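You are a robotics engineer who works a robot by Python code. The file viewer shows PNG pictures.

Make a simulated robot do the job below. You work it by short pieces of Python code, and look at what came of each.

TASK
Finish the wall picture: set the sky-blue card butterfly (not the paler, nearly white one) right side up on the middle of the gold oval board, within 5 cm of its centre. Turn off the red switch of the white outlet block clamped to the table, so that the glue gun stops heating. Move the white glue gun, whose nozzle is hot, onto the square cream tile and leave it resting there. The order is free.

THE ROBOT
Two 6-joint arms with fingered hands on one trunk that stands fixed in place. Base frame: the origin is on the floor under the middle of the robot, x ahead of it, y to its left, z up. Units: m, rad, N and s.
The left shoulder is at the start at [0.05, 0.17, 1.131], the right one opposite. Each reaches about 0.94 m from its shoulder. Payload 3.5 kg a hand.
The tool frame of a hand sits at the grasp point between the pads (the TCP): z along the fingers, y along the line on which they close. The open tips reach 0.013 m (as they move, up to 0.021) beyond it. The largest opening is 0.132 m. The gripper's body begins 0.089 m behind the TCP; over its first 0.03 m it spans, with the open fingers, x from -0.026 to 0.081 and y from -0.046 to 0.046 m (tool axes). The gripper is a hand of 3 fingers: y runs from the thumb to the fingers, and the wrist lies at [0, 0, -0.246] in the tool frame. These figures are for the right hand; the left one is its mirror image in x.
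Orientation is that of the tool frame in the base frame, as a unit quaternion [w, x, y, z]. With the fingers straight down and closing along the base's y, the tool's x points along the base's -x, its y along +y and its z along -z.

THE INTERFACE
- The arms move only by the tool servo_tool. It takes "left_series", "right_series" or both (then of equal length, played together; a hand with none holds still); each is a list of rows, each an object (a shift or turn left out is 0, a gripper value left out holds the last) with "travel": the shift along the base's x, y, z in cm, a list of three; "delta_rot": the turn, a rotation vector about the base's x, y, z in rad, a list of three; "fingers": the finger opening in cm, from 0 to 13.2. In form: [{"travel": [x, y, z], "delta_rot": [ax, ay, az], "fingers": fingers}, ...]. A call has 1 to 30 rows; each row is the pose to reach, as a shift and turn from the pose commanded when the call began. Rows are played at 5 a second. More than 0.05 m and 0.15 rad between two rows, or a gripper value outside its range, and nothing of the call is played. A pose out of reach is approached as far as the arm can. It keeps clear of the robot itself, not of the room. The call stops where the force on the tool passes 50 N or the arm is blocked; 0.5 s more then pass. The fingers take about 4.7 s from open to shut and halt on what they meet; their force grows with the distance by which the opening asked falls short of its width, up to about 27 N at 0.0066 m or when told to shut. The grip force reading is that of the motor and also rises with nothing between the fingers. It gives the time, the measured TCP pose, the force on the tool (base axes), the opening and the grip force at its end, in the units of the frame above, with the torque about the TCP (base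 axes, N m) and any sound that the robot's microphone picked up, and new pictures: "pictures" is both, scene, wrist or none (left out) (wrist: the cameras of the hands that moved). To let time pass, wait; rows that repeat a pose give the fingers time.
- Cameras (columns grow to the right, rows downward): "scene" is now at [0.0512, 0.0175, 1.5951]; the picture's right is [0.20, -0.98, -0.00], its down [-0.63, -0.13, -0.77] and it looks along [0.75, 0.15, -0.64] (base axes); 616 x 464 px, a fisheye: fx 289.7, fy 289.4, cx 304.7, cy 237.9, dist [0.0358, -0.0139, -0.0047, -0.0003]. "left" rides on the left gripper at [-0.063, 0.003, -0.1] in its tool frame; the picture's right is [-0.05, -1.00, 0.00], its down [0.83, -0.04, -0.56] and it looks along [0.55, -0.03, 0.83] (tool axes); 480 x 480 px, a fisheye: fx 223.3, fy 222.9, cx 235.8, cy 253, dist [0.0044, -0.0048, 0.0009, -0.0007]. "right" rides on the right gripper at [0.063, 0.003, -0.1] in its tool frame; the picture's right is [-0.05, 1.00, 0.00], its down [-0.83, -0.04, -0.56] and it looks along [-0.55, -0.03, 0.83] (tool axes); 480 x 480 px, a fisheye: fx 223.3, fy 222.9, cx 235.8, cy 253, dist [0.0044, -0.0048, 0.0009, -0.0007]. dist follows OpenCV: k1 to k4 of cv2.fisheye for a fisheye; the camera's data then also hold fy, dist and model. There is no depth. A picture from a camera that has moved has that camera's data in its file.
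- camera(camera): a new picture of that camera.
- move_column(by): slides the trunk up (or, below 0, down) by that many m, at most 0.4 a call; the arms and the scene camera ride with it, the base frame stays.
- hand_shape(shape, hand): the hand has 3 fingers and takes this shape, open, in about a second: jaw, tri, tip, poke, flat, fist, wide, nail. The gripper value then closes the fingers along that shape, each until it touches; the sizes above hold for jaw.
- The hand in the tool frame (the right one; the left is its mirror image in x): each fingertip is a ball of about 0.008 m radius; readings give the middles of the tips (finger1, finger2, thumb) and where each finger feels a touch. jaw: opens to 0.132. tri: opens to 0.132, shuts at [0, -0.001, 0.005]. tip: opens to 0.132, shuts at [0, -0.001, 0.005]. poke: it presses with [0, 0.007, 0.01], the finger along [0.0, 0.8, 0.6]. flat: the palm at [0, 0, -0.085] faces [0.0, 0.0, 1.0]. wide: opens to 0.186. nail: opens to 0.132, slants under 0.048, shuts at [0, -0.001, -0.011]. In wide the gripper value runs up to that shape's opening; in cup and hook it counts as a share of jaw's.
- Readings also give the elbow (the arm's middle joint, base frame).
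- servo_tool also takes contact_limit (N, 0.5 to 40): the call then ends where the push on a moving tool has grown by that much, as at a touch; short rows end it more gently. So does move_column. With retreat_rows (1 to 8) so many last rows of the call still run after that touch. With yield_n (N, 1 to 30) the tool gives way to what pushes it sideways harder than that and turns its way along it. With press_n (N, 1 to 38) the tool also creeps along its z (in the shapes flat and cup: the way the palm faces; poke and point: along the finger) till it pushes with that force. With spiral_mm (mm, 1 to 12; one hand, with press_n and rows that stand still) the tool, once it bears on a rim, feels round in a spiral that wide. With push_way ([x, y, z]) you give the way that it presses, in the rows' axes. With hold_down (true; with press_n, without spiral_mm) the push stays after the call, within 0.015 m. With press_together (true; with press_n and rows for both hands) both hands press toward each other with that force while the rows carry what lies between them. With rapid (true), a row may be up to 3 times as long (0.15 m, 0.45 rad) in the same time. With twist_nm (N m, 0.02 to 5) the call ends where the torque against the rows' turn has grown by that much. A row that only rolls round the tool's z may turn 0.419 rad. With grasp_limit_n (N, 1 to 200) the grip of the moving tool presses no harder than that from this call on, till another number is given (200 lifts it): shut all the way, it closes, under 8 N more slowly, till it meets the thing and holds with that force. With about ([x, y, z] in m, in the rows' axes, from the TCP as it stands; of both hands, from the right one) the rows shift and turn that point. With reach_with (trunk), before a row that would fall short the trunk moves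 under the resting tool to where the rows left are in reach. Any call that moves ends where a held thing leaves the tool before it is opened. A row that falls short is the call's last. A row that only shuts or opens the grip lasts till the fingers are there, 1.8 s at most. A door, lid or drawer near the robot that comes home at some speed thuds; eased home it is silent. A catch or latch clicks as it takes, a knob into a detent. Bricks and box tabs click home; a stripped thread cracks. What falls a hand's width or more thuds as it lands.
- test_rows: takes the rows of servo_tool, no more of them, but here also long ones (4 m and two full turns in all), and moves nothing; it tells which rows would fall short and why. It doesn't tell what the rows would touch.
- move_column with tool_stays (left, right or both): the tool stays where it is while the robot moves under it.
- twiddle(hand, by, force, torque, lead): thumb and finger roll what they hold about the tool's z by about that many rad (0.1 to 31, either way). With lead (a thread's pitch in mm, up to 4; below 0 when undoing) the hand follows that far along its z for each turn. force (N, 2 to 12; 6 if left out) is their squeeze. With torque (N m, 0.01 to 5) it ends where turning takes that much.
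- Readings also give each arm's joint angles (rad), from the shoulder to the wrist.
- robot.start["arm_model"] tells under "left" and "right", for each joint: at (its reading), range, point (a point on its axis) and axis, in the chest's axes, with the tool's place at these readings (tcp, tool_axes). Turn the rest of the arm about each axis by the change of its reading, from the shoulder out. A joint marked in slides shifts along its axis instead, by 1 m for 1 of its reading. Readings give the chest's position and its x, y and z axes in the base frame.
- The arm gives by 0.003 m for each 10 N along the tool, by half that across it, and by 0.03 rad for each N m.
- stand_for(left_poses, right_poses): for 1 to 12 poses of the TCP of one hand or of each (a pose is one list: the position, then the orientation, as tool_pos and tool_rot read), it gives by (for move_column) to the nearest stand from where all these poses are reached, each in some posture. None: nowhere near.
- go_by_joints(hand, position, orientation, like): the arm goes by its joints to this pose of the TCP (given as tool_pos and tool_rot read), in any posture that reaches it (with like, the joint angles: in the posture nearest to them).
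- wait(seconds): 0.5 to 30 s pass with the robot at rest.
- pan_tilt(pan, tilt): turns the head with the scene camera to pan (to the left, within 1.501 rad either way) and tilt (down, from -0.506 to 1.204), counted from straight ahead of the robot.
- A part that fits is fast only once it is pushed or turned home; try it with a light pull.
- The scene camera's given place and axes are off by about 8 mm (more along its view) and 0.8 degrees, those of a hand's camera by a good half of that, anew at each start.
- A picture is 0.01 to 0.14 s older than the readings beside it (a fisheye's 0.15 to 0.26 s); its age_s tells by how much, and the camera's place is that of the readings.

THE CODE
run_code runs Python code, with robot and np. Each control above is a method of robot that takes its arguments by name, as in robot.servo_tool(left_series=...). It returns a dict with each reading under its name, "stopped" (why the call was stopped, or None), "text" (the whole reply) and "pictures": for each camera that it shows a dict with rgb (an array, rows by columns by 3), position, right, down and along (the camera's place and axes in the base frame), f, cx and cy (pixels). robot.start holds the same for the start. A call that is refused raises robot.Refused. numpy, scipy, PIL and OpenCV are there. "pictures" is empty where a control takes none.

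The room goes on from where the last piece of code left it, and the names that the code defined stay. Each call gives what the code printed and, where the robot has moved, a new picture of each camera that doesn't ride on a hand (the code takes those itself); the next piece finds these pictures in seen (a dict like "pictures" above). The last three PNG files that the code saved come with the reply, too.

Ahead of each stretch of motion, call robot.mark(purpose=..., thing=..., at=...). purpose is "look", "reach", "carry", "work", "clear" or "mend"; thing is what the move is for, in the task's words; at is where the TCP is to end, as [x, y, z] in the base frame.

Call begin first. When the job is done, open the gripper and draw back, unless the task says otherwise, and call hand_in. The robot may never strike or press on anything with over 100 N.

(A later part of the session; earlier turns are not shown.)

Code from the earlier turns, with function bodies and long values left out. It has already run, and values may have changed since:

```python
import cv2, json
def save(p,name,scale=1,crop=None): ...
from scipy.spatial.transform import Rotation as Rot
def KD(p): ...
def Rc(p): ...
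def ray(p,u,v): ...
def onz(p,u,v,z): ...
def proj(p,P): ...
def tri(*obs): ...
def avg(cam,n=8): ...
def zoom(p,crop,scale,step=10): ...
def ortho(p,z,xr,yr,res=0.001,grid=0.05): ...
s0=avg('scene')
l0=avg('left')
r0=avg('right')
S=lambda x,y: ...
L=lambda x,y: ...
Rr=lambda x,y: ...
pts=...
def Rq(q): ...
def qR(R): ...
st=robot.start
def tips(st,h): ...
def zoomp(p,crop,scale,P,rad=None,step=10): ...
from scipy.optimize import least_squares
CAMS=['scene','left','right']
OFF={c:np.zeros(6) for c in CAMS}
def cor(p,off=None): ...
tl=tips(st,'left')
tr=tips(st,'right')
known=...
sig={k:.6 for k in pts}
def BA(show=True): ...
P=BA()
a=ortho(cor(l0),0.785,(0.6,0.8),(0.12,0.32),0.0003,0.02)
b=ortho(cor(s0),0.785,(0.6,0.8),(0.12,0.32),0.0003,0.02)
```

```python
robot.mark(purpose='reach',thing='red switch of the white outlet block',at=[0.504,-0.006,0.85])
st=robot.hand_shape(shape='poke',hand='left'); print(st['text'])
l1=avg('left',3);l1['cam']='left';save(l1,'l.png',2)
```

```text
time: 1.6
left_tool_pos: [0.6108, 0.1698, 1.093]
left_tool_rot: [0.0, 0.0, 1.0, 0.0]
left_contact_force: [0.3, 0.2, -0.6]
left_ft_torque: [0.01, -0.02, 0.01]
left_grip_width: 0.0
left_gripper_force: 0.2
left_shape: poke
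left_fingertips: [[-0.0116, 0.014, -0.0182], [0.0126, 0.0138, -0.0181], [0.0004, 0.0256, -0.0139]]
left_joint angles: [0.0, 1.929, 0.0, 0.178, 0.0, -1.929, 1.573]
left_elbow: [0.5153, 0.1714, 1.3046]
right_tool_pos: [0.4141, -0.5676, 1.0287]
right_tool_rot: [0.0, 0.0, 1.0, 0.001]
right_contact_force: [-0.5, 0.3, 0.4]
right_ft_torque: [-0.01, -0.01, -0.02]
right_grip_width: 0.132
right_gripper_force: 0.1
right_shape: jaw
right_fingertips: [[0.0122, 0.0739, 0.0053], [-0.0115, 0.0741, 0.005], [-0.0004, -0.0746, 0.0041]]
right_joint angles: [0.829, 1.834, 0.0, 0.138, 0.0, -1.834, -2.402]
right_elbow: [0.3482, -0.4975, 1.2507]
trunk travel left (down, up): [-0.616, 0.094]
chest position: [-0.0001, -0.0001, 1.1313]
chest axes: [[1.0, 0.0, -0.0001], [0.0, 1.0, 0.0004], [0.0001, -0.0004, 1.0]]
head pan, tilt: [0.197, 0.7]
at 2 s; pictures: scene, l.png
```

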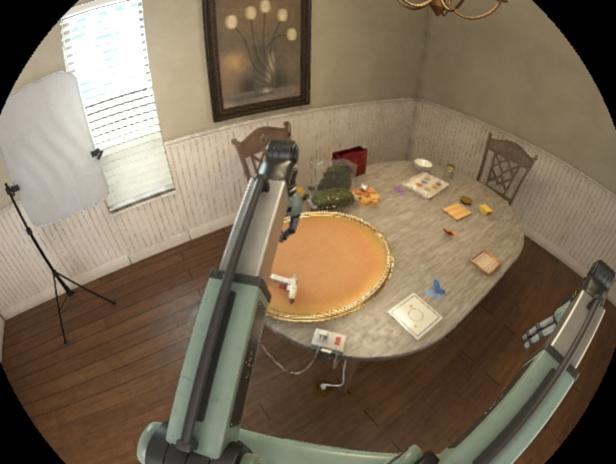

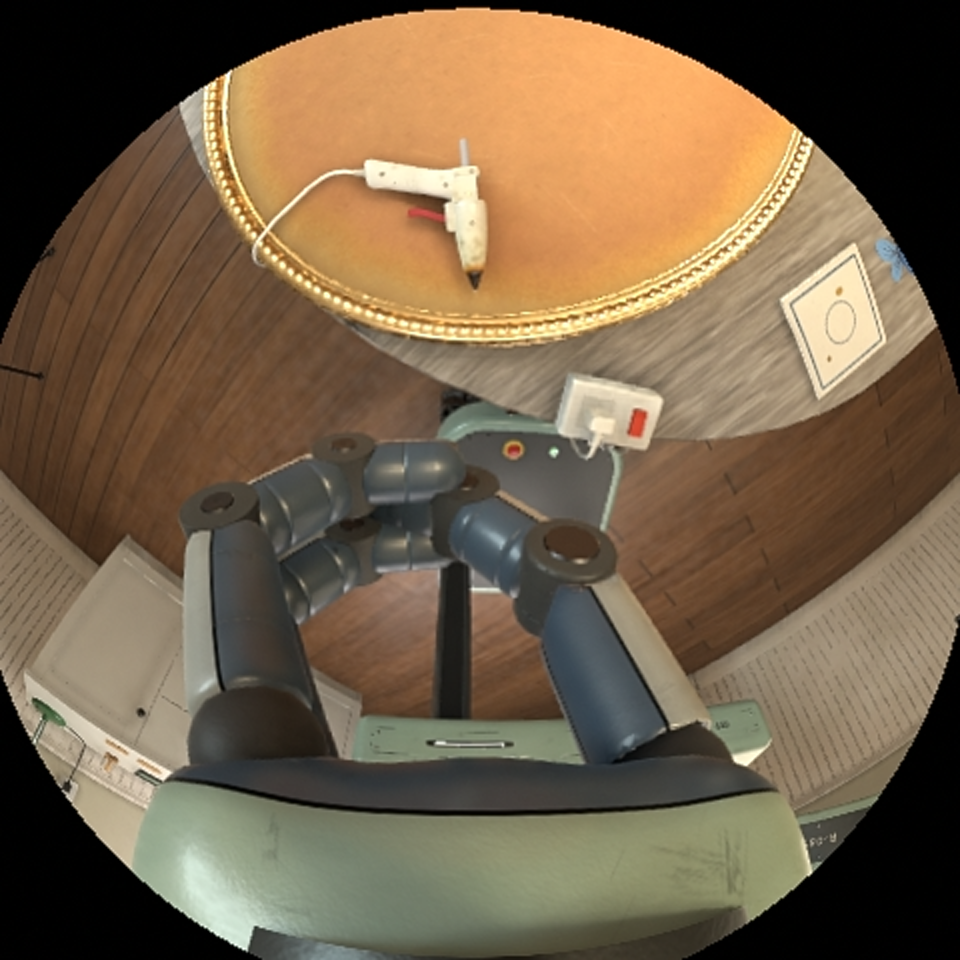

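```python
r=robot.camera(camera='left');print(r.keys());l2=r['pictures']['left'];l2['cam']='left'
Pp=np.array(st['left_tool_pos'])+Rq(st['left_tool_rot']).apply([0,0.007,0.01])
save(zoomp(cor(l2),(80,170,380,390),4,list(tips(st,'left'))+[Pp],.008,20),'l.png')
R0=Rq([0,0,1,0])
def Rz(d): return Rot.from_euler('z',d,degrees=True)
def tiltR(az,deg):
    # leans the fingers from straight down toward azimuth az
    a=np.radians(az); return Rot.from_rotvec(np.radians(deg)*np.array([np.sin(a),-np.cos(a),0]))
CMD={h:(np.array(robot.start[h+'_tool_pos']),Rq(robot.start[h+'_tool_rot'])) for h in ['left','right']}
from scipy.spatial.transform import Slerp
from scipy.interpolate import PchipInterpolator
def path(h,wps,fingers=None,dmax=0.035,amax=0.11,n=None,ease=True):
    p0,Q0=CMD[h]; ps=[p0]+[np.array(w[0],float) for w in wps]; Qs=[Q0]+[w[1] for w in wps]
    d=[max(np.linalg.norm(ps[i+1]-ps[i])/dmax,(Qs[i+1]*Qs[i].inv()).magnitude()/amax,1e-3) for i in range(len(wps))]
    T=np.r_[0,np.cumsum(d)]; n=n or int(min(30,max(2,np.ceil(T[-1]*(1.3 if ease else 1)))))
    fp=PchipInterpolator(T,np.array(ps)); fq=Slerp(T,Rot.concatenate(Qs)); rows=[]
    for i in range(1,n+1):
        s=i/n
        if ease: s=0.45*s+0.55*(3*s*s-2*s**3)
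        t=min(s*T[-1],T[-1]); row={'travel':((fp(t)-p0)*100).tolist(),'delta_rot':(fq(t)*Q0.inv()).as_rotvec().tolist()}
        if fingers is not None: row['fingers']=fingers
        rows.append(row)
    return rows
def brief(st,h):
    print('t',st['time'],'stopped:',st['stopped'])
    for k in st:
        if k.startswith(h) or k not in robot.start: print(' ',k,st[k])
    print('  chest',st['chest position'])
def go(h,wps,fingers=None,dmax=0.035,amax=0.11,n=None,ease=True,**kw):
    global st
    rows=path(h,wps,fingers,dmax,amax,n,ease); st=robot.servo_tool(**{h+'_series':rows},**kw)
    CMD[h]=(np.array(wps[-1][0],float),wps[-1][1]) if not st['stopped'] else (np.array(st[h+'_tool_pos']),Rq(st[h+'_tool_rot']))
    brief(st,h); return st
print(robot.test_rows(left_series=path('left',[([0.49,-0.004,0.86],Rz(-96.5)*R0)]))['text'])
```

```text
dict_keys(['stopped', 'text', 'taken', 'pictures'])
every row is in reach
left fingertips at the last pose, as now bent (base frame): [[0.502, -0.018, 0.88], [0.505, 0.006, 0.88], [0.515, -0.007, 0.876]]
at 2 s; pictures: scene, l.png
```

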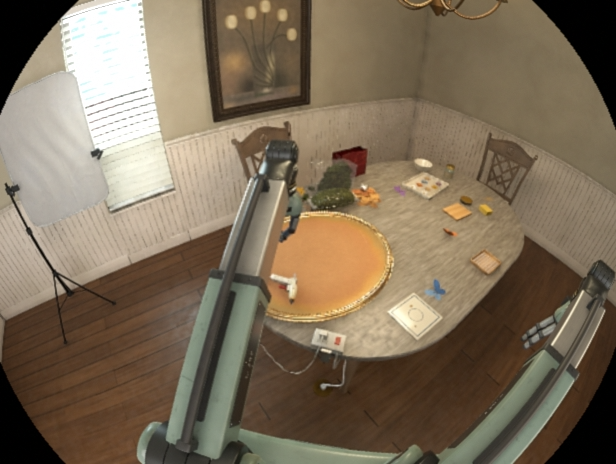

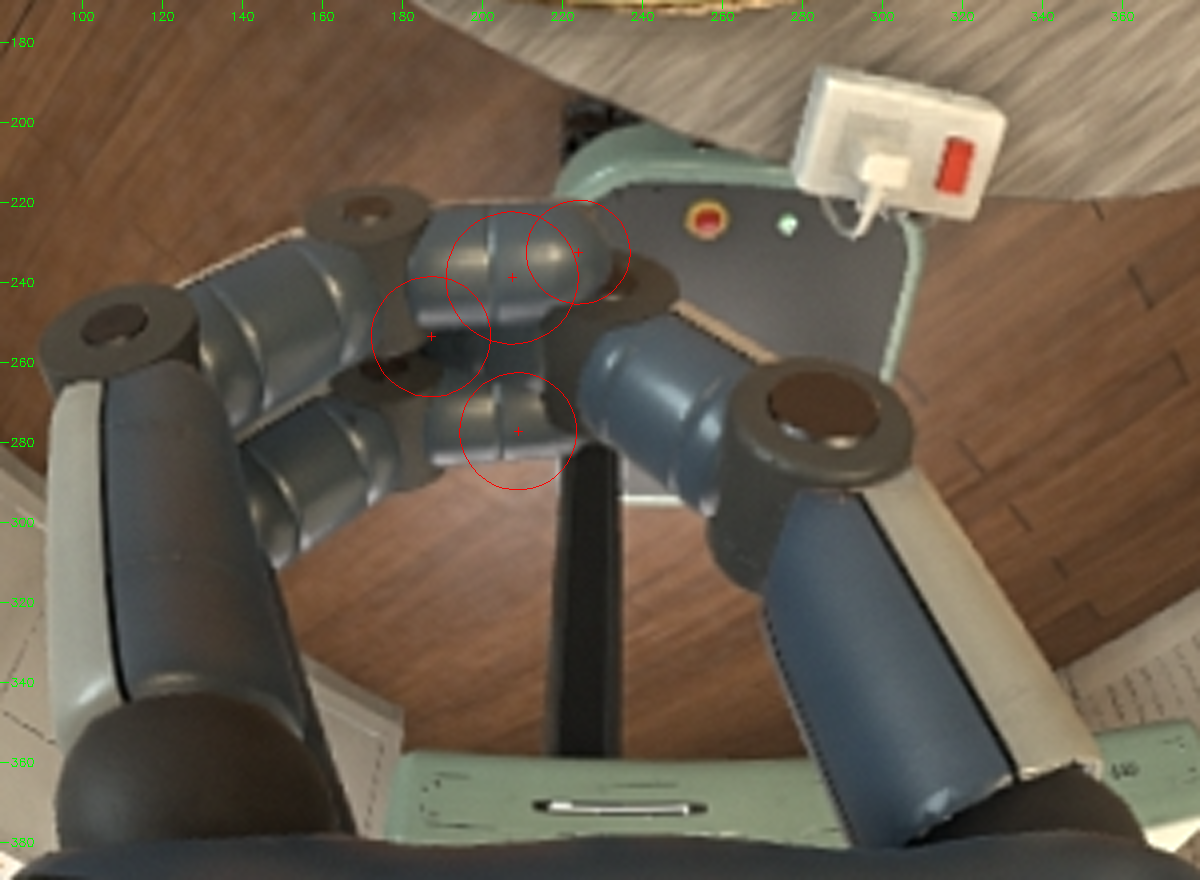

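```python
Qsw=tiltR(173.5,12)*Rz(-96.5)*R0
robot.mark(purpose='reach',thing='red switch of the white outlet block',at=[0.512,-0.007,0.875])
go('left',[([0.512,-0.007,0.875],Qsw)],fingers=13.2)
l3=avg('left',6);l3['cam']='left';s3=avg('scene',6);s3['cam']='scene';st3=st
save(l3,'l.png',2)
u,v=proj(cor(l3),P['switch']).astype(int)
save(zoomp(cor(l3),(u-60,v-50,u+60,v+90),7,[P[k] for k in ['switch','blk fr','blk nr','blk fl','blk nl']]),'a.png')
save(zoom(s3,(200,140,420,380),4),'b.png')
```

```text
t 7.0 stopped: None
  left_tool_pos [0.5116, -0.0072, 0.8766]
  left_tool_rot [-0.078, 0.742, 0.662, -0.068]
  left_contact_force [0.5, -0.4, 0.0]
  left_ft_torque [-0.01, -0.01, 0.01]
  left_grip_width 0.0
  left_gripper_force 0.1
  left_shape poke
  left_fingertips [[-0.012, 0.0178, -0.0217], [0.0121, 0.0175, -0.0218], [-0.0002, 0.0264, -0.019]]
  left_joint angles [-0.344, 1.546, 0.0, 0.124, 0.047, -1.749, 0.234]
  left_elbow [0.4699, 0.0225, 1.1179]
  left joints allow a turn about the tool's z of [3.142, -2.618]
  chest [-0.0002, -0.0004, 1.1313]
at 7 s; pictures: scene, l.png, a.png, b.png
```

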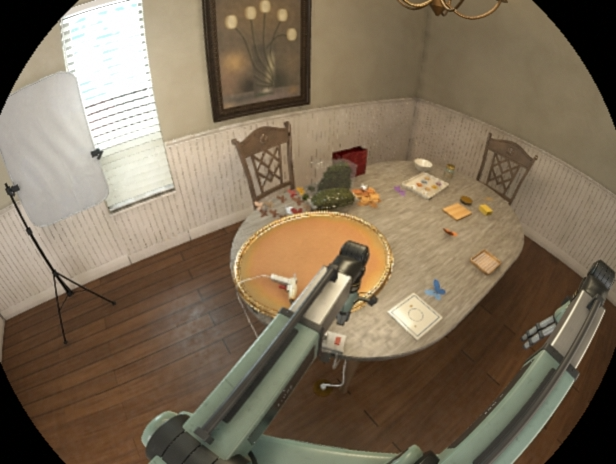

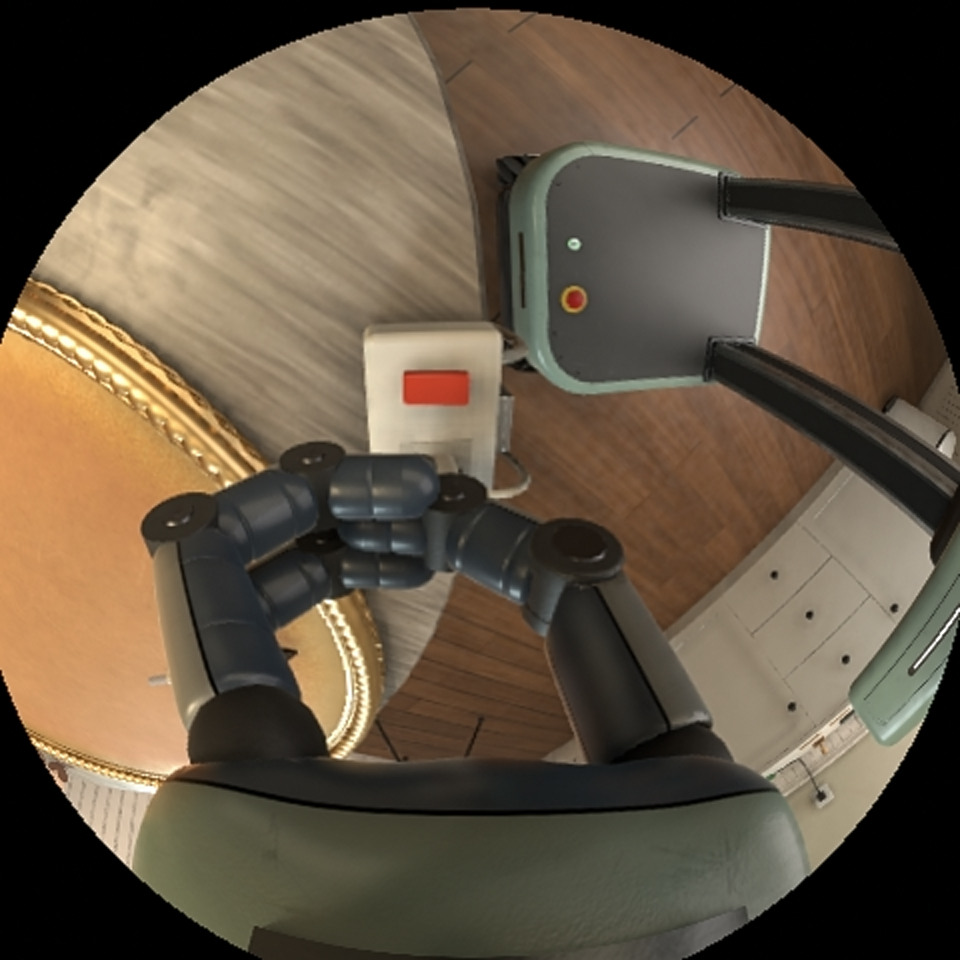

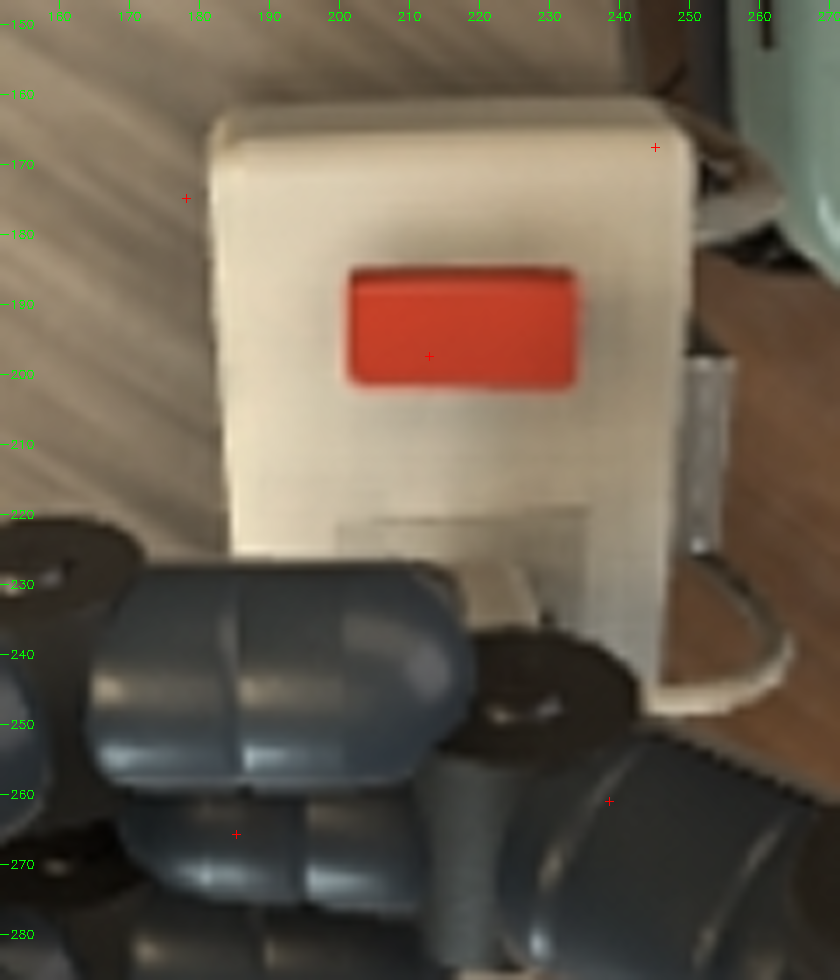

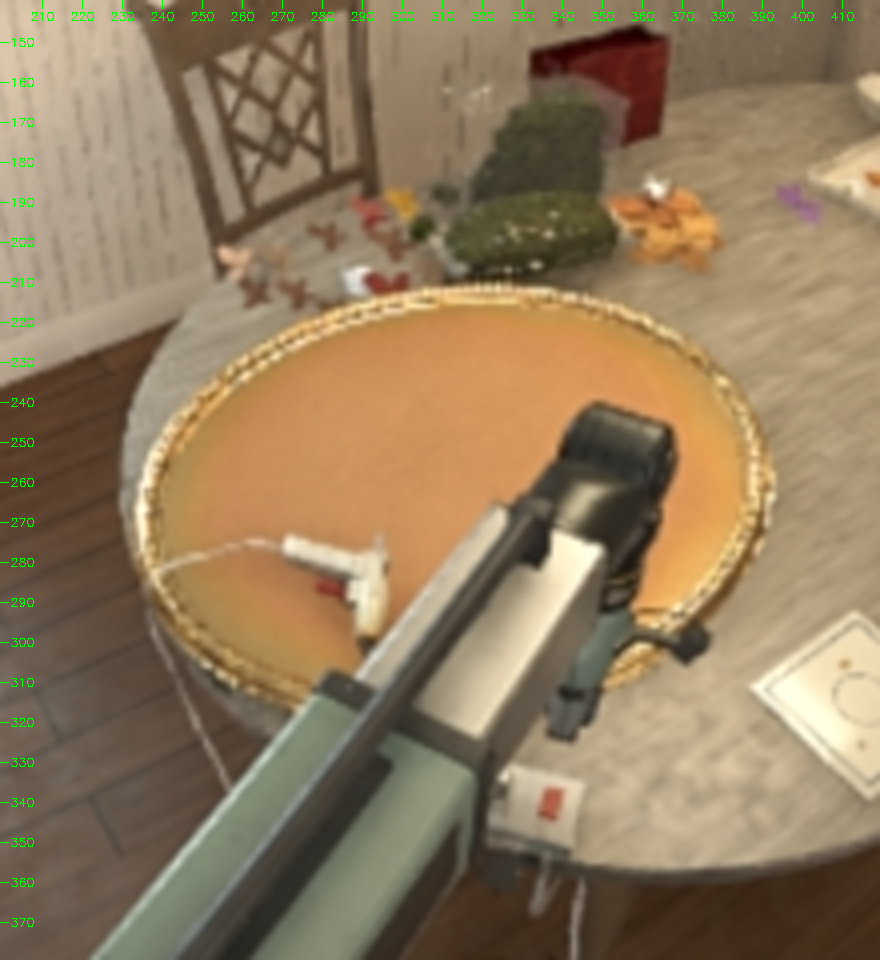

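```python
u0,v0=u-60,v-50
L3=lambda x,y:(l3,u0+x/7-.5,v0+y/7-.5)
R12=lambda x,y:(r0,440+x/12-.5,200+y/12-.5)
L12=lambda x,y:(l0,295+(x-480)/12-.5,190+y/12-.5)
S12=lambda x,y:(s0,310+(x-960)/12-.5,320+y/12-.5)
pts['switch']=[S12(1292,250),L12(769,262),R12(261,297),L3(464,333)]
pts['blk fr'].append(L3(218,150)); pts['blk nr']=[S(498,550),L(613,698),R12(232,140),L3(690,137)]
for k in ['blk fr','blk nr','blk fl','blk nl']: sig[k]=1.2
pts['sw nr']=[L12(794,345),R12(275,237),L3(580,276),S12(1308,298)]
pts['sw nl']=[L12(712,335),R12(299,247),L3(577,390),S12(1254,285)]
pts['sw fr']=[L12(831,197),R12(216,348),L3(348,280),S12(1334,208)]
pts['sw fl']=[L12(747,175),R12(241,355),L3(349,386),S12(1276,200)]
P=BA()
a=ortho(cor(s3),0.78,(0.5,1.3),(-0.25,0.5),0.001,0.1);b=ortho(cor(s0),0.78,(0.5,1.3),(-0.25,0.5),0.001,0.1);save(np.hstack([a,b]),'b.png')
```

```text
scene [ 0.0038  0.0044 -0.0004 -0.0081  0.0115 -0.0029]
left [-0.     -0.0004 -0.0097 -0.0157  0.0026  0.0066]
right [ 0.0014 -0.0036  0.0009  0.0047 -0.0023 -0.0092]
tile far [ 0.7745 -0.2756  0.7625] [[0.1, -0.1], [-0.1, 0.0]]
tile left [ 0.6689 -0.1712  0.762 ] [[0.0, -0.0], [-0.0, 0.0]]
tile near [ 0.5633 -0.2762  0.7648] [[-0.0, 0.0], [0.0, -0.0]]
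tile right [ 0.6704 -0.3814  0.7635] [[0.1, -0.1], [0.3, -0.2], [0.1, -0.3]]
dot1 [ 0.7065 -0.2601  0.7651] [[-0.1, 0.1], [0.1, -0.0]]
dot2 [ 0.6189 -0.2716  0.7655] [[0.1, -0.1], [-0.2, 0.0]]
nozzle [0.6285 0.1671 0.7799] [[-0.6, 0.4], [0.2, -0.1], [0.1, 0.2]]
stick [0.7726 0.1845 0.7804] [[-0.3, 0.4], [0.0, 0.1], [-0.2, 0.6]]
switch [ 0.5088 -0.009   0.7926] [[0.2, -0.0], [0.0, 0.1], [-0.3, -0.1], [-0.0, 0.1]]
trigger [0.7012 0.2296 0.7781] [[-0.1, -0.0], [0.1, -0.0]]
handle end [0.7401 0.269  0.782 ] [[0.4, 0.1], [-0.2, 0.0]]
blk fr [ 0.5363 -0.0357  0.7845] [[0.8, 0.0], [0.1, 0.2], [-0.8, -0.1], [0.0, 0.4]]
blk nr [ 0.4763 -0.0298  0.7856] [[0.1, 0.2], [0.2, 0.3], [0.3, -0.5], [-0.3, 0.1]]
blk fl [0.5476 0.0656 0.7845] [[-0.2, 0.1], [-0.0, 0.2], [-0.4, 0.3]]
blk nl [0.4886 0.0722 0.7861] [[0.1, -0.0], [-0.0, 0.0]]
wing flat big [ 0.7921 -0.3222  0.7571] [[-0.1, -0.4], [-0.8, 0.6], [-0.3, 0.5]]
wing flat small [ 0.7547 -0.378   0.7594] [[-0.1, -0.3], [0.1, 0.0], [-0.0, -0.2]]
wing up big [ 0.824  -0.3579  0.7994] [[0.2, -0.5], [0.1, -0.4]]
wing up small [ 0.7737 -0.3989  0.7811] [[-0.2, 0.5], [-0.1, 0.4]]
sw nr [ 0.4938 -0.0156  0.7954] [[-0.3, 0.4], [-0.1, -0.0], [-0.1, 0.1], [0.5, -0.0]]
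sw nl [0.4952 0.     0.7951] [[-0.1, 0.0], [0.5, -0.2], [-0.1, -0.1], [0.0, -0.0]]
sw fr [ 0.5224 -0.0182  0.7919] [[0.1, -0.1], [-0.1, 0.2], [0.1, 0.1], [0.1, 0.3]]
sw fl [ 0.5242 -0.0029  0.7896] [[0.2, -0.2], [-0.1, -0.1], [0.1, 0.2], [0.1, 0.2]]
[[-0.1, -1.1], [-0.3, 0.1], [-0.6, 0.2], [-0.7, -1.4], [0.3, -0.8], [0.5, 0.1], [0.0, -0.4], [0.2, 0.0], [0.1, 0.6]]
at 7 s; pictures: b.png
```

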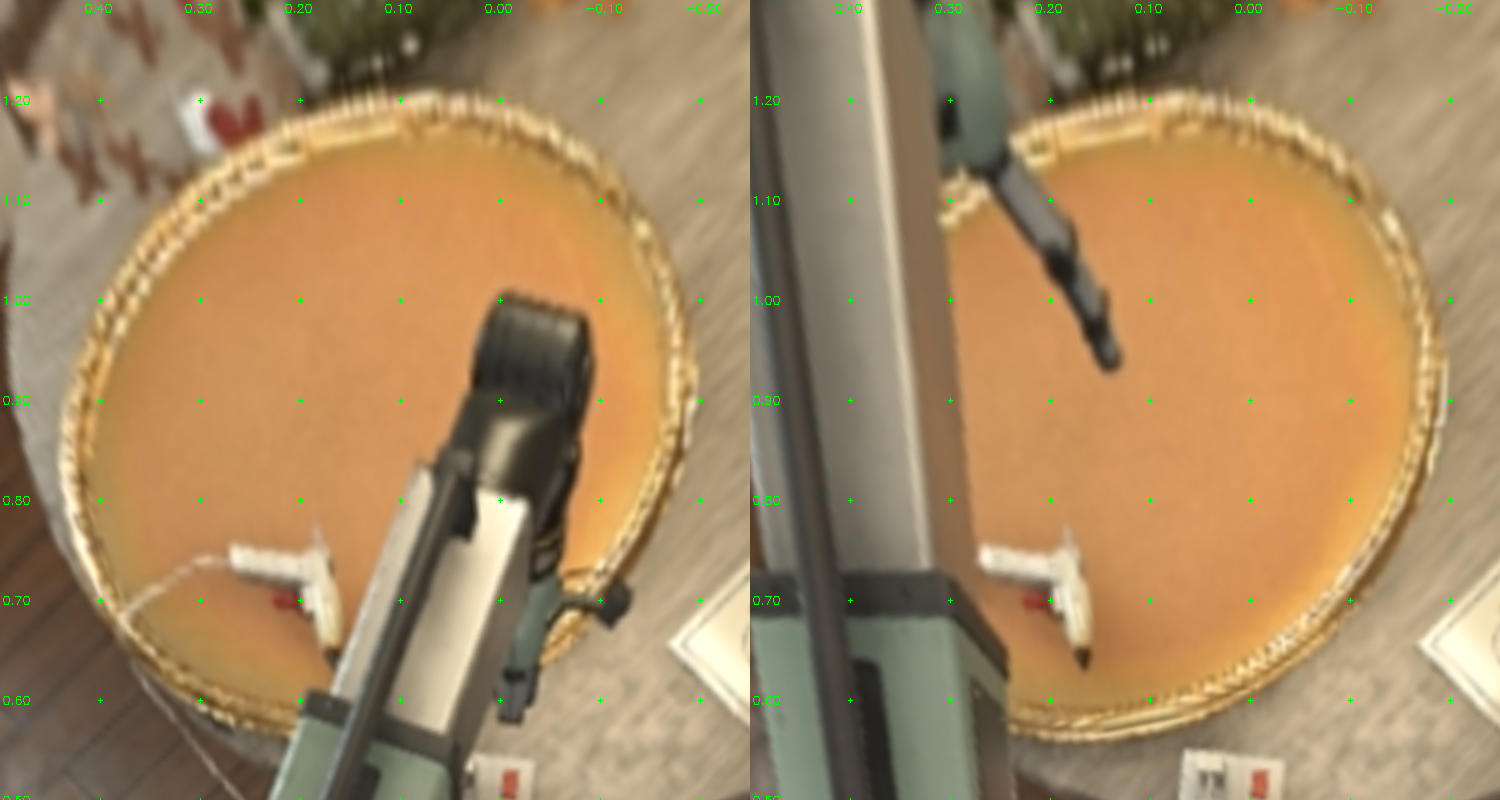

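```python
robot.mark(purpose='mend',thing='red switch of the white outlet block',at=[0.512,-0.007,0.875])
st=robot.hand_shape(shape='jaw',hand='left'); brief(st,'left')
l4=avg('left',3);l4['cam']='left';save(zoomp(cor(l4),(60,120,420,360),3,tips(st,'left'),.008,20),'l.png')
```

```text
t 8.0 stopped: None
  left_tool_pos [0.5113, -0.0067, 0.877]
  left_tool_rot [-0.078, 0.742, 0.662, -0.068]
  left_contact_force [-0.9, -0.3, -0.3]
  left_ft_torque [-0.01, -0.02, -0.02]
  left_grip_width 0.1313
  left_gripper_force 0.1
  left_shape jaw
  left_fingertips [[-0.0118, 0.0725, 0.0056], [0.0125, 0.0742, 0.0046], [0.0, -0.0727, 0.006]]
  left_joint angles [-0.342, 1.546, 0.0, 0.124, 0.047, -1.749, 0.234]
  left_elbow [0.4704, 0.0221, 1.1212]
  chest [-0.0002, -0.0003, 1.1313]
at 8 s; pictures: scene, l.png
```

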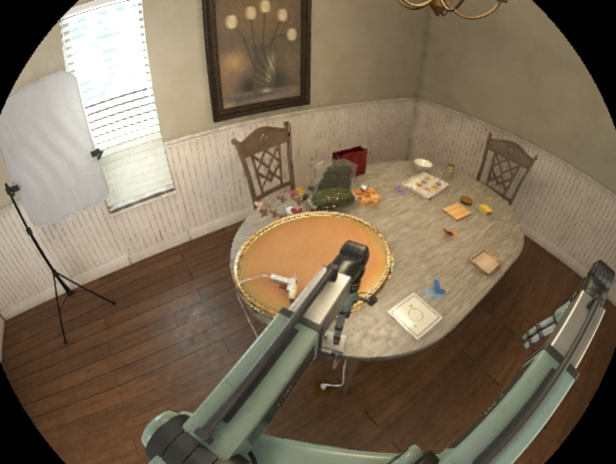

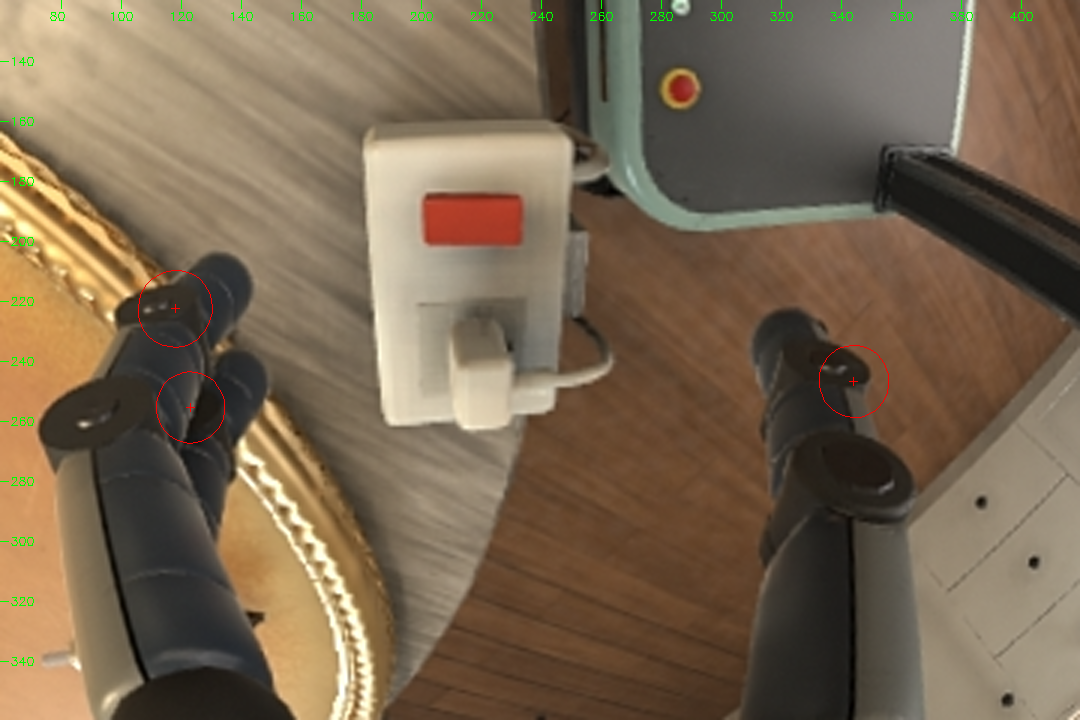

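```python
l4=avg('left',6);l4['cam']='left'
def redc(p,c,r=30):
    u,v=int(c[0]),int(c[1]);im=p['rgb'][v-r:v+r,u-r:u+r].astype(float);m=(im[...,0]>1.7*im[...,1])&(im[...,0]>90)
    yy,xx=np.nonzero(m);return np.array([xx.mean()+u-r,yy.mean()+v-r]),m.sum()
for p in (l3,l4): print(redc(p,(217,194),22),proj(cor(p),P['switch']))
near=(P['sw nr']+P['sw nl'])/2; far=(P['sw fr']+P['sw fl'])/2
press=near+(far-near)*0.17; print(press)
tgt=press+[0,0,0.008+0.02]-Qsw.apply([0,-0.031,0.010]); print(tgt)
robot.mark(purpose='reach',thing='red switch of the white outlet block',at=tgt.tolist())
go('left',[(tgt,Qsw)],fingers=4.5,n=14)
print(tips(st,'left'))
```

```text
(array([218.11754069, 193.33815552]), np.int64(553)) [217.75927359 194.20119835]
(array([217.31617647, 192.85477941]), np.int64(544)) [217.39104293 193.60076083]
[ 0.49940517 -0.00826325  0.7945116 ]
[ 0.53159858 -0.01193122  0.82584782]
t 11.2 stopped: None
  left_tool_pos [0.5316, -0.0118, 0.8276]
  left_tool_rot [-0.078, 0.742, 0.662, -0.068]
  left_contact_force [-0.3, -0.8, -0.6]
  left_ft_torque [0.01, -0.02, -0.01]
  left_grip_width 0.0463
  left_gripper_force 0.0
  left_shape jaw
  left_fingertips [[-0.0118, 0.0296, 0.0047], [0.0121, 0.0289, 0.0048], [-0.0002, -0.0314, 0.0042]]
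  left_joint angles [-0.339, 1.461, 0.0, 0.147, 0.045, -1.663, 0.225]
  left_elbow [0.4889, 0.0176, 1.0784]
  left joints allow a turn about the tool's z of [3.142, -2.793]
  chest [-0.0002, -0.0004, 1.1313]
[[ 0.55807583 -0.02668537  0.81687869]
 [ 0.56009547 -0.00286058  0.81698138]
 [ 0.50018995 -0.00840793  0.82995427]]
at 11 s; pictures: scene
```

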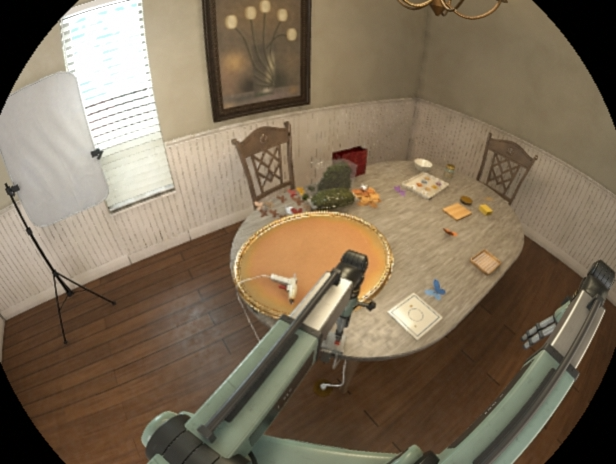

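```python
l5=avg('left',6);l5['cam']='left';st5=st
im=zoomp(cor(l5),(150,160,330,300),6,list(tips(st,'left')),.008,10)
im2=zoomp(cor(l5),(150,160,330,300),6,[P[k] for k in ['sw nr','sw nl','sw fr','sw fl']]+[press],None,10)
save(im,'l.png');save(im2,'a.png')
```

```text
at 11 s; pictures: l.png, a.png
```

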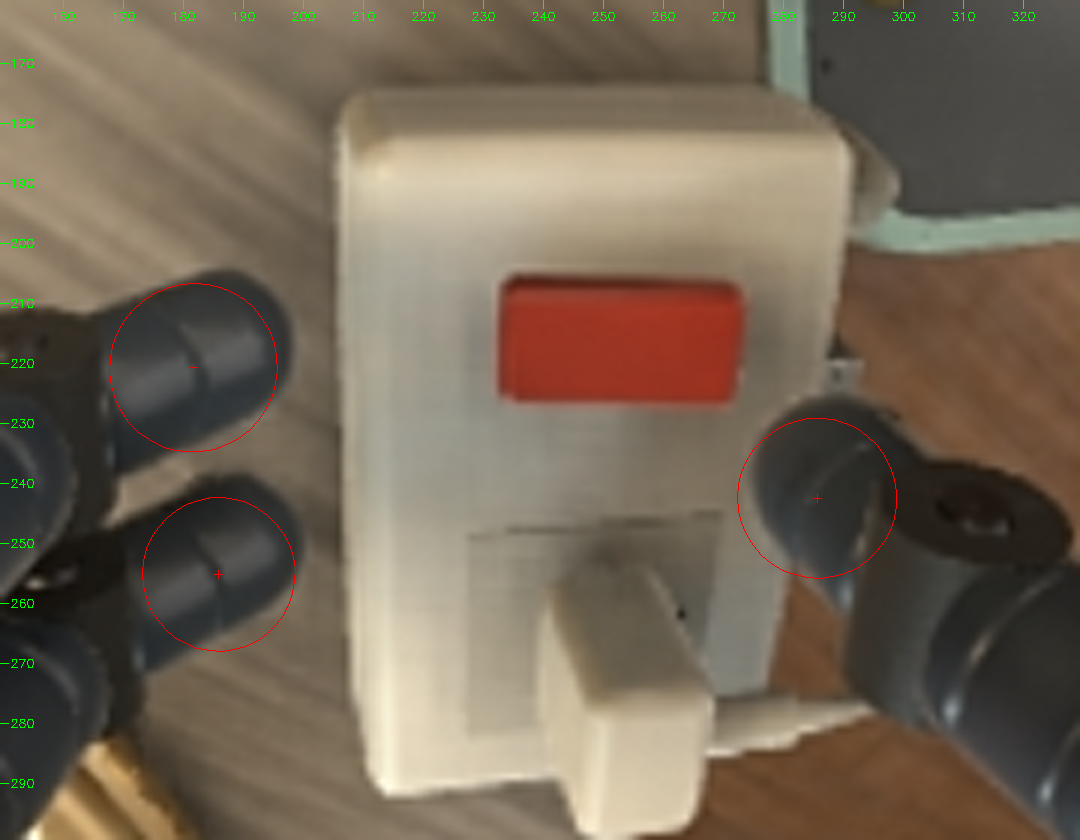

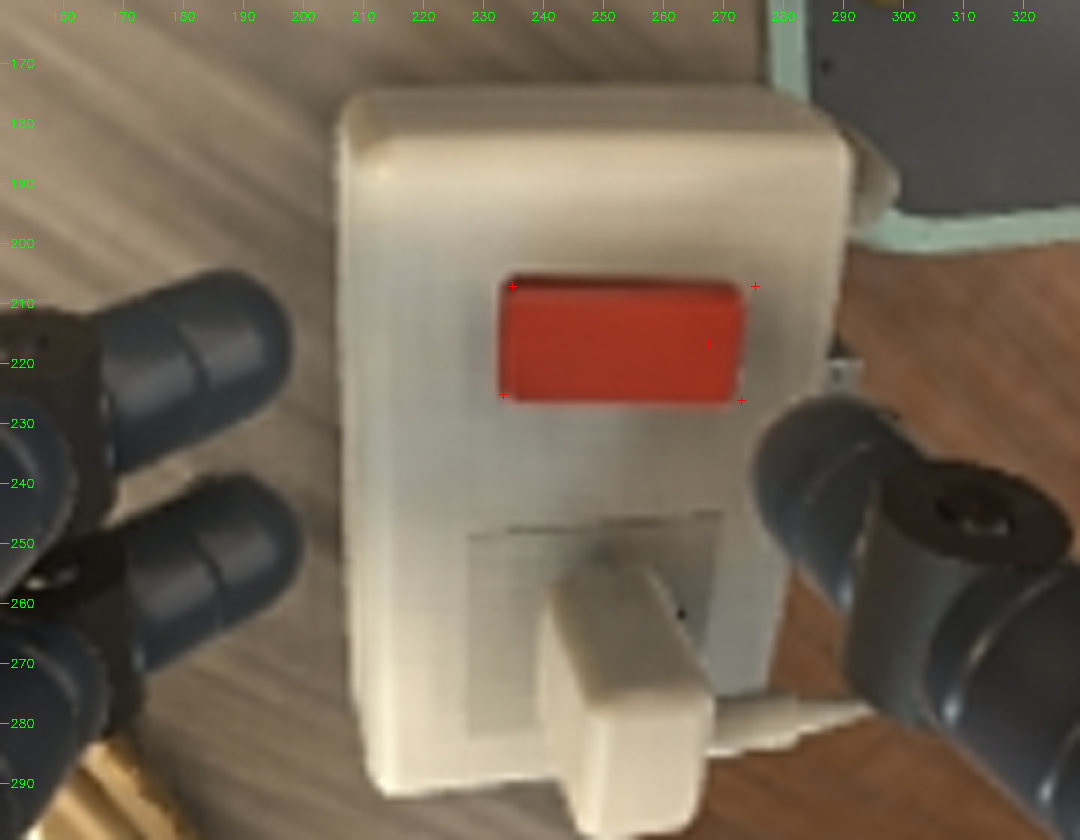

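```python
for p,s_,h in [(l0,robot.start,'left'),(l3,st3,'left'),(l5,st5,'left'),(r0,robot.start,'right')]:
    Q=Rq(s_[h+'_tool_rot']); print(Q.inv().apply(p['position']-s_[h+'_tool_pos']).round(4),Q.inv().apply(p['along']).round(4),Q.inv().apply(p['right']).round(4),p['position'])
L5=lambda x,y:(l5,150+x/6-.5,160+y/6-.5)
pts['switch'].append(L5(621,346)); pts['sw nr'].append(L5(746,287)); pts['sw nl'].append(L5(734,407)); pts['sw fr'].append(L5(500,287)); pts['sw fl'].append(L5(499,399))
P=BA(False)
for k in ['switch','sw nr','sw nl','sw fr','sw fl','blk fr','blk fl','nozzle','handle end']: print(k,P[k].round(4))
near=(P['sw nr']+P['sw nl'])/2; far=(P['sw fr']+P['sw fl'])/2
press=near+(far-near)*0.17
o,d=ray(cor(l5),287,238);T=tips(st5,'left')[2]; print('thumb seen',o+d*np.linalg.norm(T-o),'read',T,'press',press)
```

```text
[-0.0613  0.0035 -0.102 ] [ 0.5539 -0.0281  0.832 ] [-0.0525 -0.9986  0.0013] [0.6721 0.1737 1.1946]
[-0.0643  0.0027 -0.1   ] [ 0.5534 -0.0289  0.8324] [-5.190e-02 -9.986e-01 -2.000e-04] [ 0.5273 -0.074   0.9738]
[-0.0623  0.0021 -0.0992] [ 0.5546 -0.0291  0.8316] [-5.140e-02 -9.987e-01 -6.000e-04] [ 0.5468 -0.0765  0.9241]
[ 0.0613  0.0037 -0.1014] [-0.5556 -0.0288  0.8309] [-5.110e-02  9.987e-01  5.000e-04] [ 0.3531 -0.564   1.1302]
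scene [ 0.0059  0.0038 -0.0013 -0.0089  0.0084 -0.0022]
left [ 0.0006 -0.0006 -0.0101 -0.016   0.0001  0.0017]
right [ 0.0016 -0.0035  0.0009  0.0057 -0.0036 -0.0097]
switch [ 0.5091 -0.0083  0.7911]
sw nr [ 0.494  -0.0151  0.7937]
sw nl [0.4954 0.0008 0.794 ]
sw fr [ 0.5231 -0.0176  0.7899]
sw fl [ 0.5244 -0.0021  0.7885]
blk fr [ 0.5367 -0.0353  0.7827]
blk fl [0.5477 0.0664 0.7831]
nozzle [0.6286 0.1683 0.7783]
handle end [0.7402 0.271  0.7809]
thumb seen [ 0.4986938  -0.01098149  0.82882355] read [ 0.50018995 -0.00840793  0.82995427] press [ 0.49966244 -0.00764086  0.79306464]
at 11 s; pictures: none, as the robot has not moved
```

```python
p0=CMD['left'][0]
w1=p0+[0.0005,0.0022,-0.02]; w2=p0+[0.0005,0.0022,-0.039]
robot.mark(purpose='work',thing='red switch of the white outlet block',at=w2.tolist())
rows=[{'travel':[0.05*min(1,i/3),0.22*min(1,i/3),-0.5*i]} for i in range(1,6)]+[{'travel':[0.05,0.22,-2.5-0.2*i]} for i in range(1,8)]
st=robot.servo_tool(left_series=rows,contact_limit=9); print(st['text'])
CMD['left']=(np.array(st['left_tool_pos']) if st['stopped'] else w2,Qsw)
print(tips(st,'left'))
l6=avg('left',4);l6['cam']='left';save(zoom(l6,(150,160,350,320),5),'l.png')
```

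```text
time: 13.9
left_tool_pos: [0.5317, -0.0098, 0.8005]
left_tool_rot: [-0.081, 0.741, 0.662, -0.073]
left_contact_force: [-0.9, -1.0, 3.5]
left_ft_torque: [0.01, 0.11, -0.01]
left_grip_width: 0.0449
left_gripper_force: 0.0
left_shape: jaw
left_fingertips: [[-0.0118, 0.0296, 0.0047], [0.0121, 0.0289, 0.0048], [0.0005, -0.0318, 0.005]]
left_touch: [-, -, [-0.0002, -0.0304, 0.0108]]
left_joint angles: [-0.333, 1.412, 0.0, 0.152, 0.047, -1.625, 0.218]
left_elbow: [0.4918, 0.016, 1.0581]
right_tool_pos: [0.4149, -0.5687, 1.0293]
right_tool_rot: [0.0, 0.0, 1.0, 0.002]
right_contact_force: [0.7, 0.1, -1.0]
right_ft_torque: [-0.03, 0.0, 0.0]
right_grip_width: 0.132
right_gripper_force: 0.1
right_shape: jaw
right_fingertips: [[0.0122, 0.0739, 0.0053], [-0.0115, 0.0741, 0.005], [-0.0004, -0.0746, 0.0041]]
right_joint angles: [0.829, 1.834, 0.0, 0.138, 0.0, -1.834, -2.402]
right_elbow: [0.3482, -0.4975, 1.2507]
left joints allow a turn about the tool's z of: [3.142, -2.793]
trunk travel left (down, up): [-0.617, 0.093]
chest position: [-0.0005, -0.0004, 1.1312]
chest axes: [[1.0, 0.0, 0.0002], [0.0, 1.0, 0.0007], [-0.0002, -0.0007, 1.0]]
head pan, tilt: [0.197, 0.7]
heard: click
stopped in row 11 (left hand): the force on the tool changed by as much as was asked; the commanded pose now lies on the row's line, as far along as the tool got
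[[ 0.55807581 -0.02466238  0.7895038 ]
 [ 0.56005579 -0.00083406  0.78953545]
 [ 0.49983146 -0.00569794  0.8025148 ]]
at 14 s; pictures: scene, l.png
```

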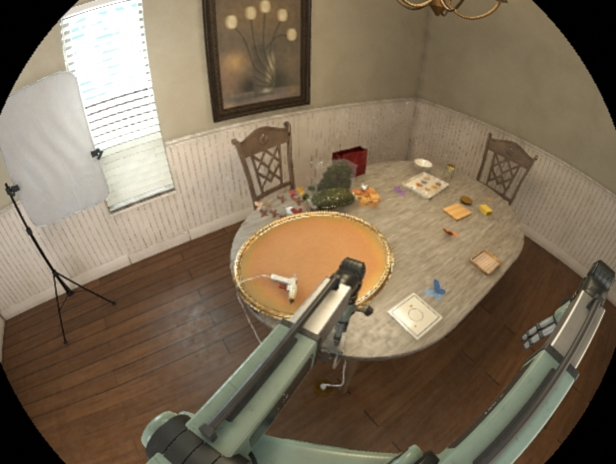

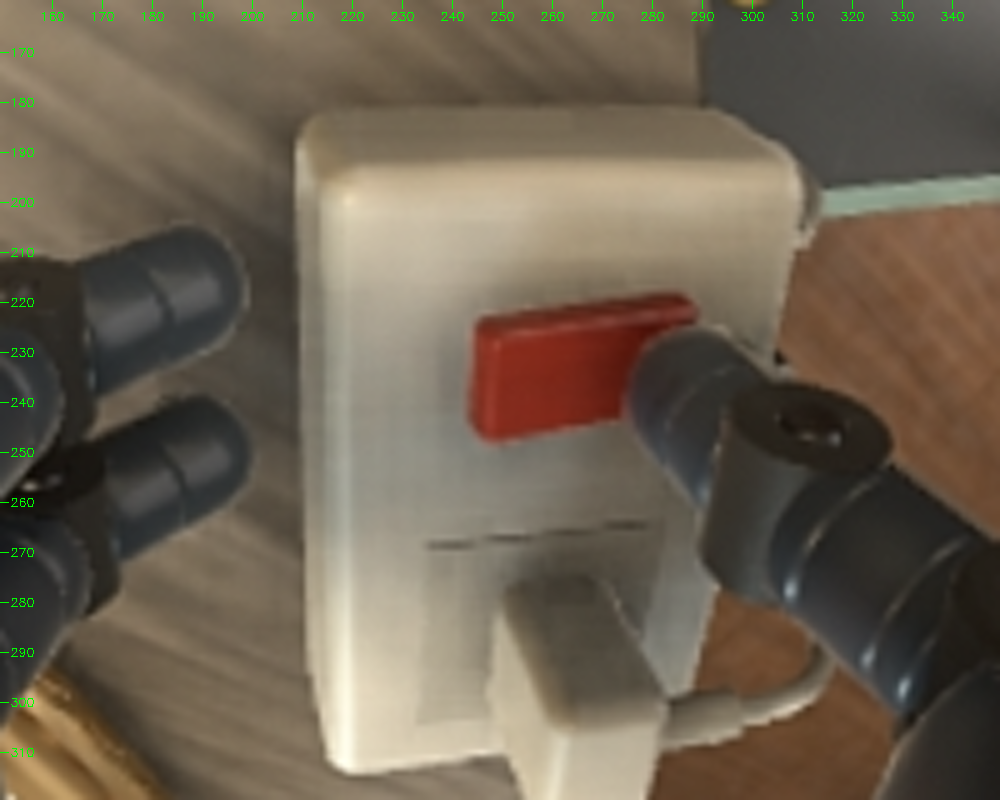

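```python
st6=st; l6=avg('left',4);l6['cam']='left'
def FK(st,h):
    m=robot.start['arm_model'][h]; p=np.array(m['tcp']); R=np.array(m['tool_axes']).T; q=np.array(st[h+'_joint angles'])-m['at']
    for i in range(6,-1,-1):
        a=np.array(m['axis'][i]); o=np.array(m['point'][i])
        if m['slides'][i]: p=p+a*q[i]
        else: M=Rot.from_rotvec(a*q[i]).as_matrix(); p=o+M@(p-o); R=M@R
    C=np.array(st['chest axes']).T
    return np.array(st['chest position'])+C@p
for s_ in (robot.start,st3,st5,st6): print(FK(s_,'left').round(4),s_['left_tool_pos'],FK(s_,'right').round(4),s_['right_tool_pos'])
NOM={'left':np.array([-0.063,0.003,-0.1]),'right':np.array([0.063,0.003,-0.1])}
RT={'left':Rq(robot.start['left_tool_rot']).inv().as_matrix()@Rc(l0)}
RT['right']=np.diag([-1,1,1])@RT['left']@np.diag([-1,1,1])
def intool(p,x): # base position of a tool-frame point, consistent with this picture's pose
    h=p['cam'];Q=Rc(p)@np.linalg.inv(RT[h]); return p['position']+(np.asarray(x)-NOM[h])@Q.T
tl=tips(robot.start,'left')+[0,0,0.0015];tr=tips(robot.start,'right')+[0,0,0.001]
known=[(s0,313.0,244.6,tl[2],.7),(s0,523.8,337.6,tr[1],.7),(s0,526.2,345.3,tr[0],.7),
(l0,118.3,217.5,intool(l0,[-.012,.074,.005]),1.2),(l0,124.5,249.5,intool(l0,[.012,.074,.005]),1.2),(l0,349.3,242.5,intool(l0,[0,-.075,.0043]),1.2),
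(l0,185,217,intool(l0,[-.012,.0293,.005]),1.2),(l0,187.6,250.2,intool(l0,[.012,.0293,.005]),1.2),(l0,288.1,238.3,intool(l0,[0,-.0315,.0043]),1.2),
(r0,361.5,224,intool(r0,[.012,.074,.005]),1.2),(r0,353,258,intool(r0,[-.012,.074,.005]),1.2),(r0,112.3,251.3,intool(r0,[0,-.075,.0043]),1.2)]
for k in ['switch','sw nr','sw nl','sw fr','sw fl']: sig[k]=1.5
P=BA(False)
for k in P: print(k,P[k].round(4))
a=ortho(cor(l0),P['nozzle'][2]+.002,(0.6,0.8),(0.12,0.32),0.0003,0.02);b=ortho(cor(s0),P['nozzle'][2]+.002,(0.6,0.8),(0.12,0.32),0.0003,0.02);save(np.hstack([a,b]),'a.png')
save(np.hstack([zoom(s3,(220,250,360,410),5),zoom(s0,(220,250,360,410),5)]),'b.png')
```

```text
[0.6097 0.1707 1.0953] [0.6108, 0.1702, 1.0926] [ 0.414  -0.5667  1.0308] [0.4144, -0.5675, 1.0288]
[ 0.5111 -0.0071  0.8775] [0.5116, -0.0072, 0.8766] [ 0.4137 -0.5671  1.0306] [0.4141, -0.5678, 1.0286]
[ 0.531  -0.0111  0.8288] [0.5316, -0.0118, 0.8276] [ 0.4137 -0.5671  1.0306] [0.4141, -0.5678, 1.0286]
[ 0.5303 -0.0083  0.8011] [0.5317, -0.0098, 0.8005] [ 0.4134 -0.5671  1.0306] [0.4149, -0.5687, 1.0293]
scene [ 0.0036  0.0038 -0.0026 -0.005   0.0109 -0.0006]
left [-0.0003  0.0034 -0.0104 -0.0067  0.0013  0.0047]
right [ 0.0016 -0.001   0.0003  0.0062 -0.0007 -0.0079]
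tile far [ 0.776  -0.2745  0.7646]
tile left [ 0.6704 -0.1698  0.7639]
tile near [ 0.5648 -0.2751  0.7655]
tile right [ 0.672  -0.3804  0.7647]
dot1 [ 0.708  -0.259   0.7668]
dot2 [ 0.6204 -0.2704  0.7666]
nozzle [0.6297 0.1683 0.7831]
stick [0.7738 0.1858 0.7835]
switch [ 0.5105 -0.0075  0.7944]
trigger [0.7021 0.2307 0.7826]
handle end [0.7407 0.27   0.7869]
blk fr [ 0.5376 -0.0345  0.7864]
blk nr [ 0.4775 -0.0287  0.7875]
blk fl [0.549  0.0671 0.7872]
blk nl [0.4901 0.0737 0.7883]
wing flat big [ 0.7938 -0.3213  0.7589]
wing flat small [ 0.7564 -0.3771  0.7609]
wing up big [ 0.8256 -0.3571  0.801 ]
wing up small [ 0.7751 -0.3981  0.7826]
sw nr [ 0.4955 -0.0141  0.7968]
sw nl [0.4968 0.0016 0.7971]
sw fr [ 0.5243 -0.0168  0.7933]
sw fl [ 0.5256 -0.0015  0.7918]
at 14 s; pictures: a.png, b.png
```

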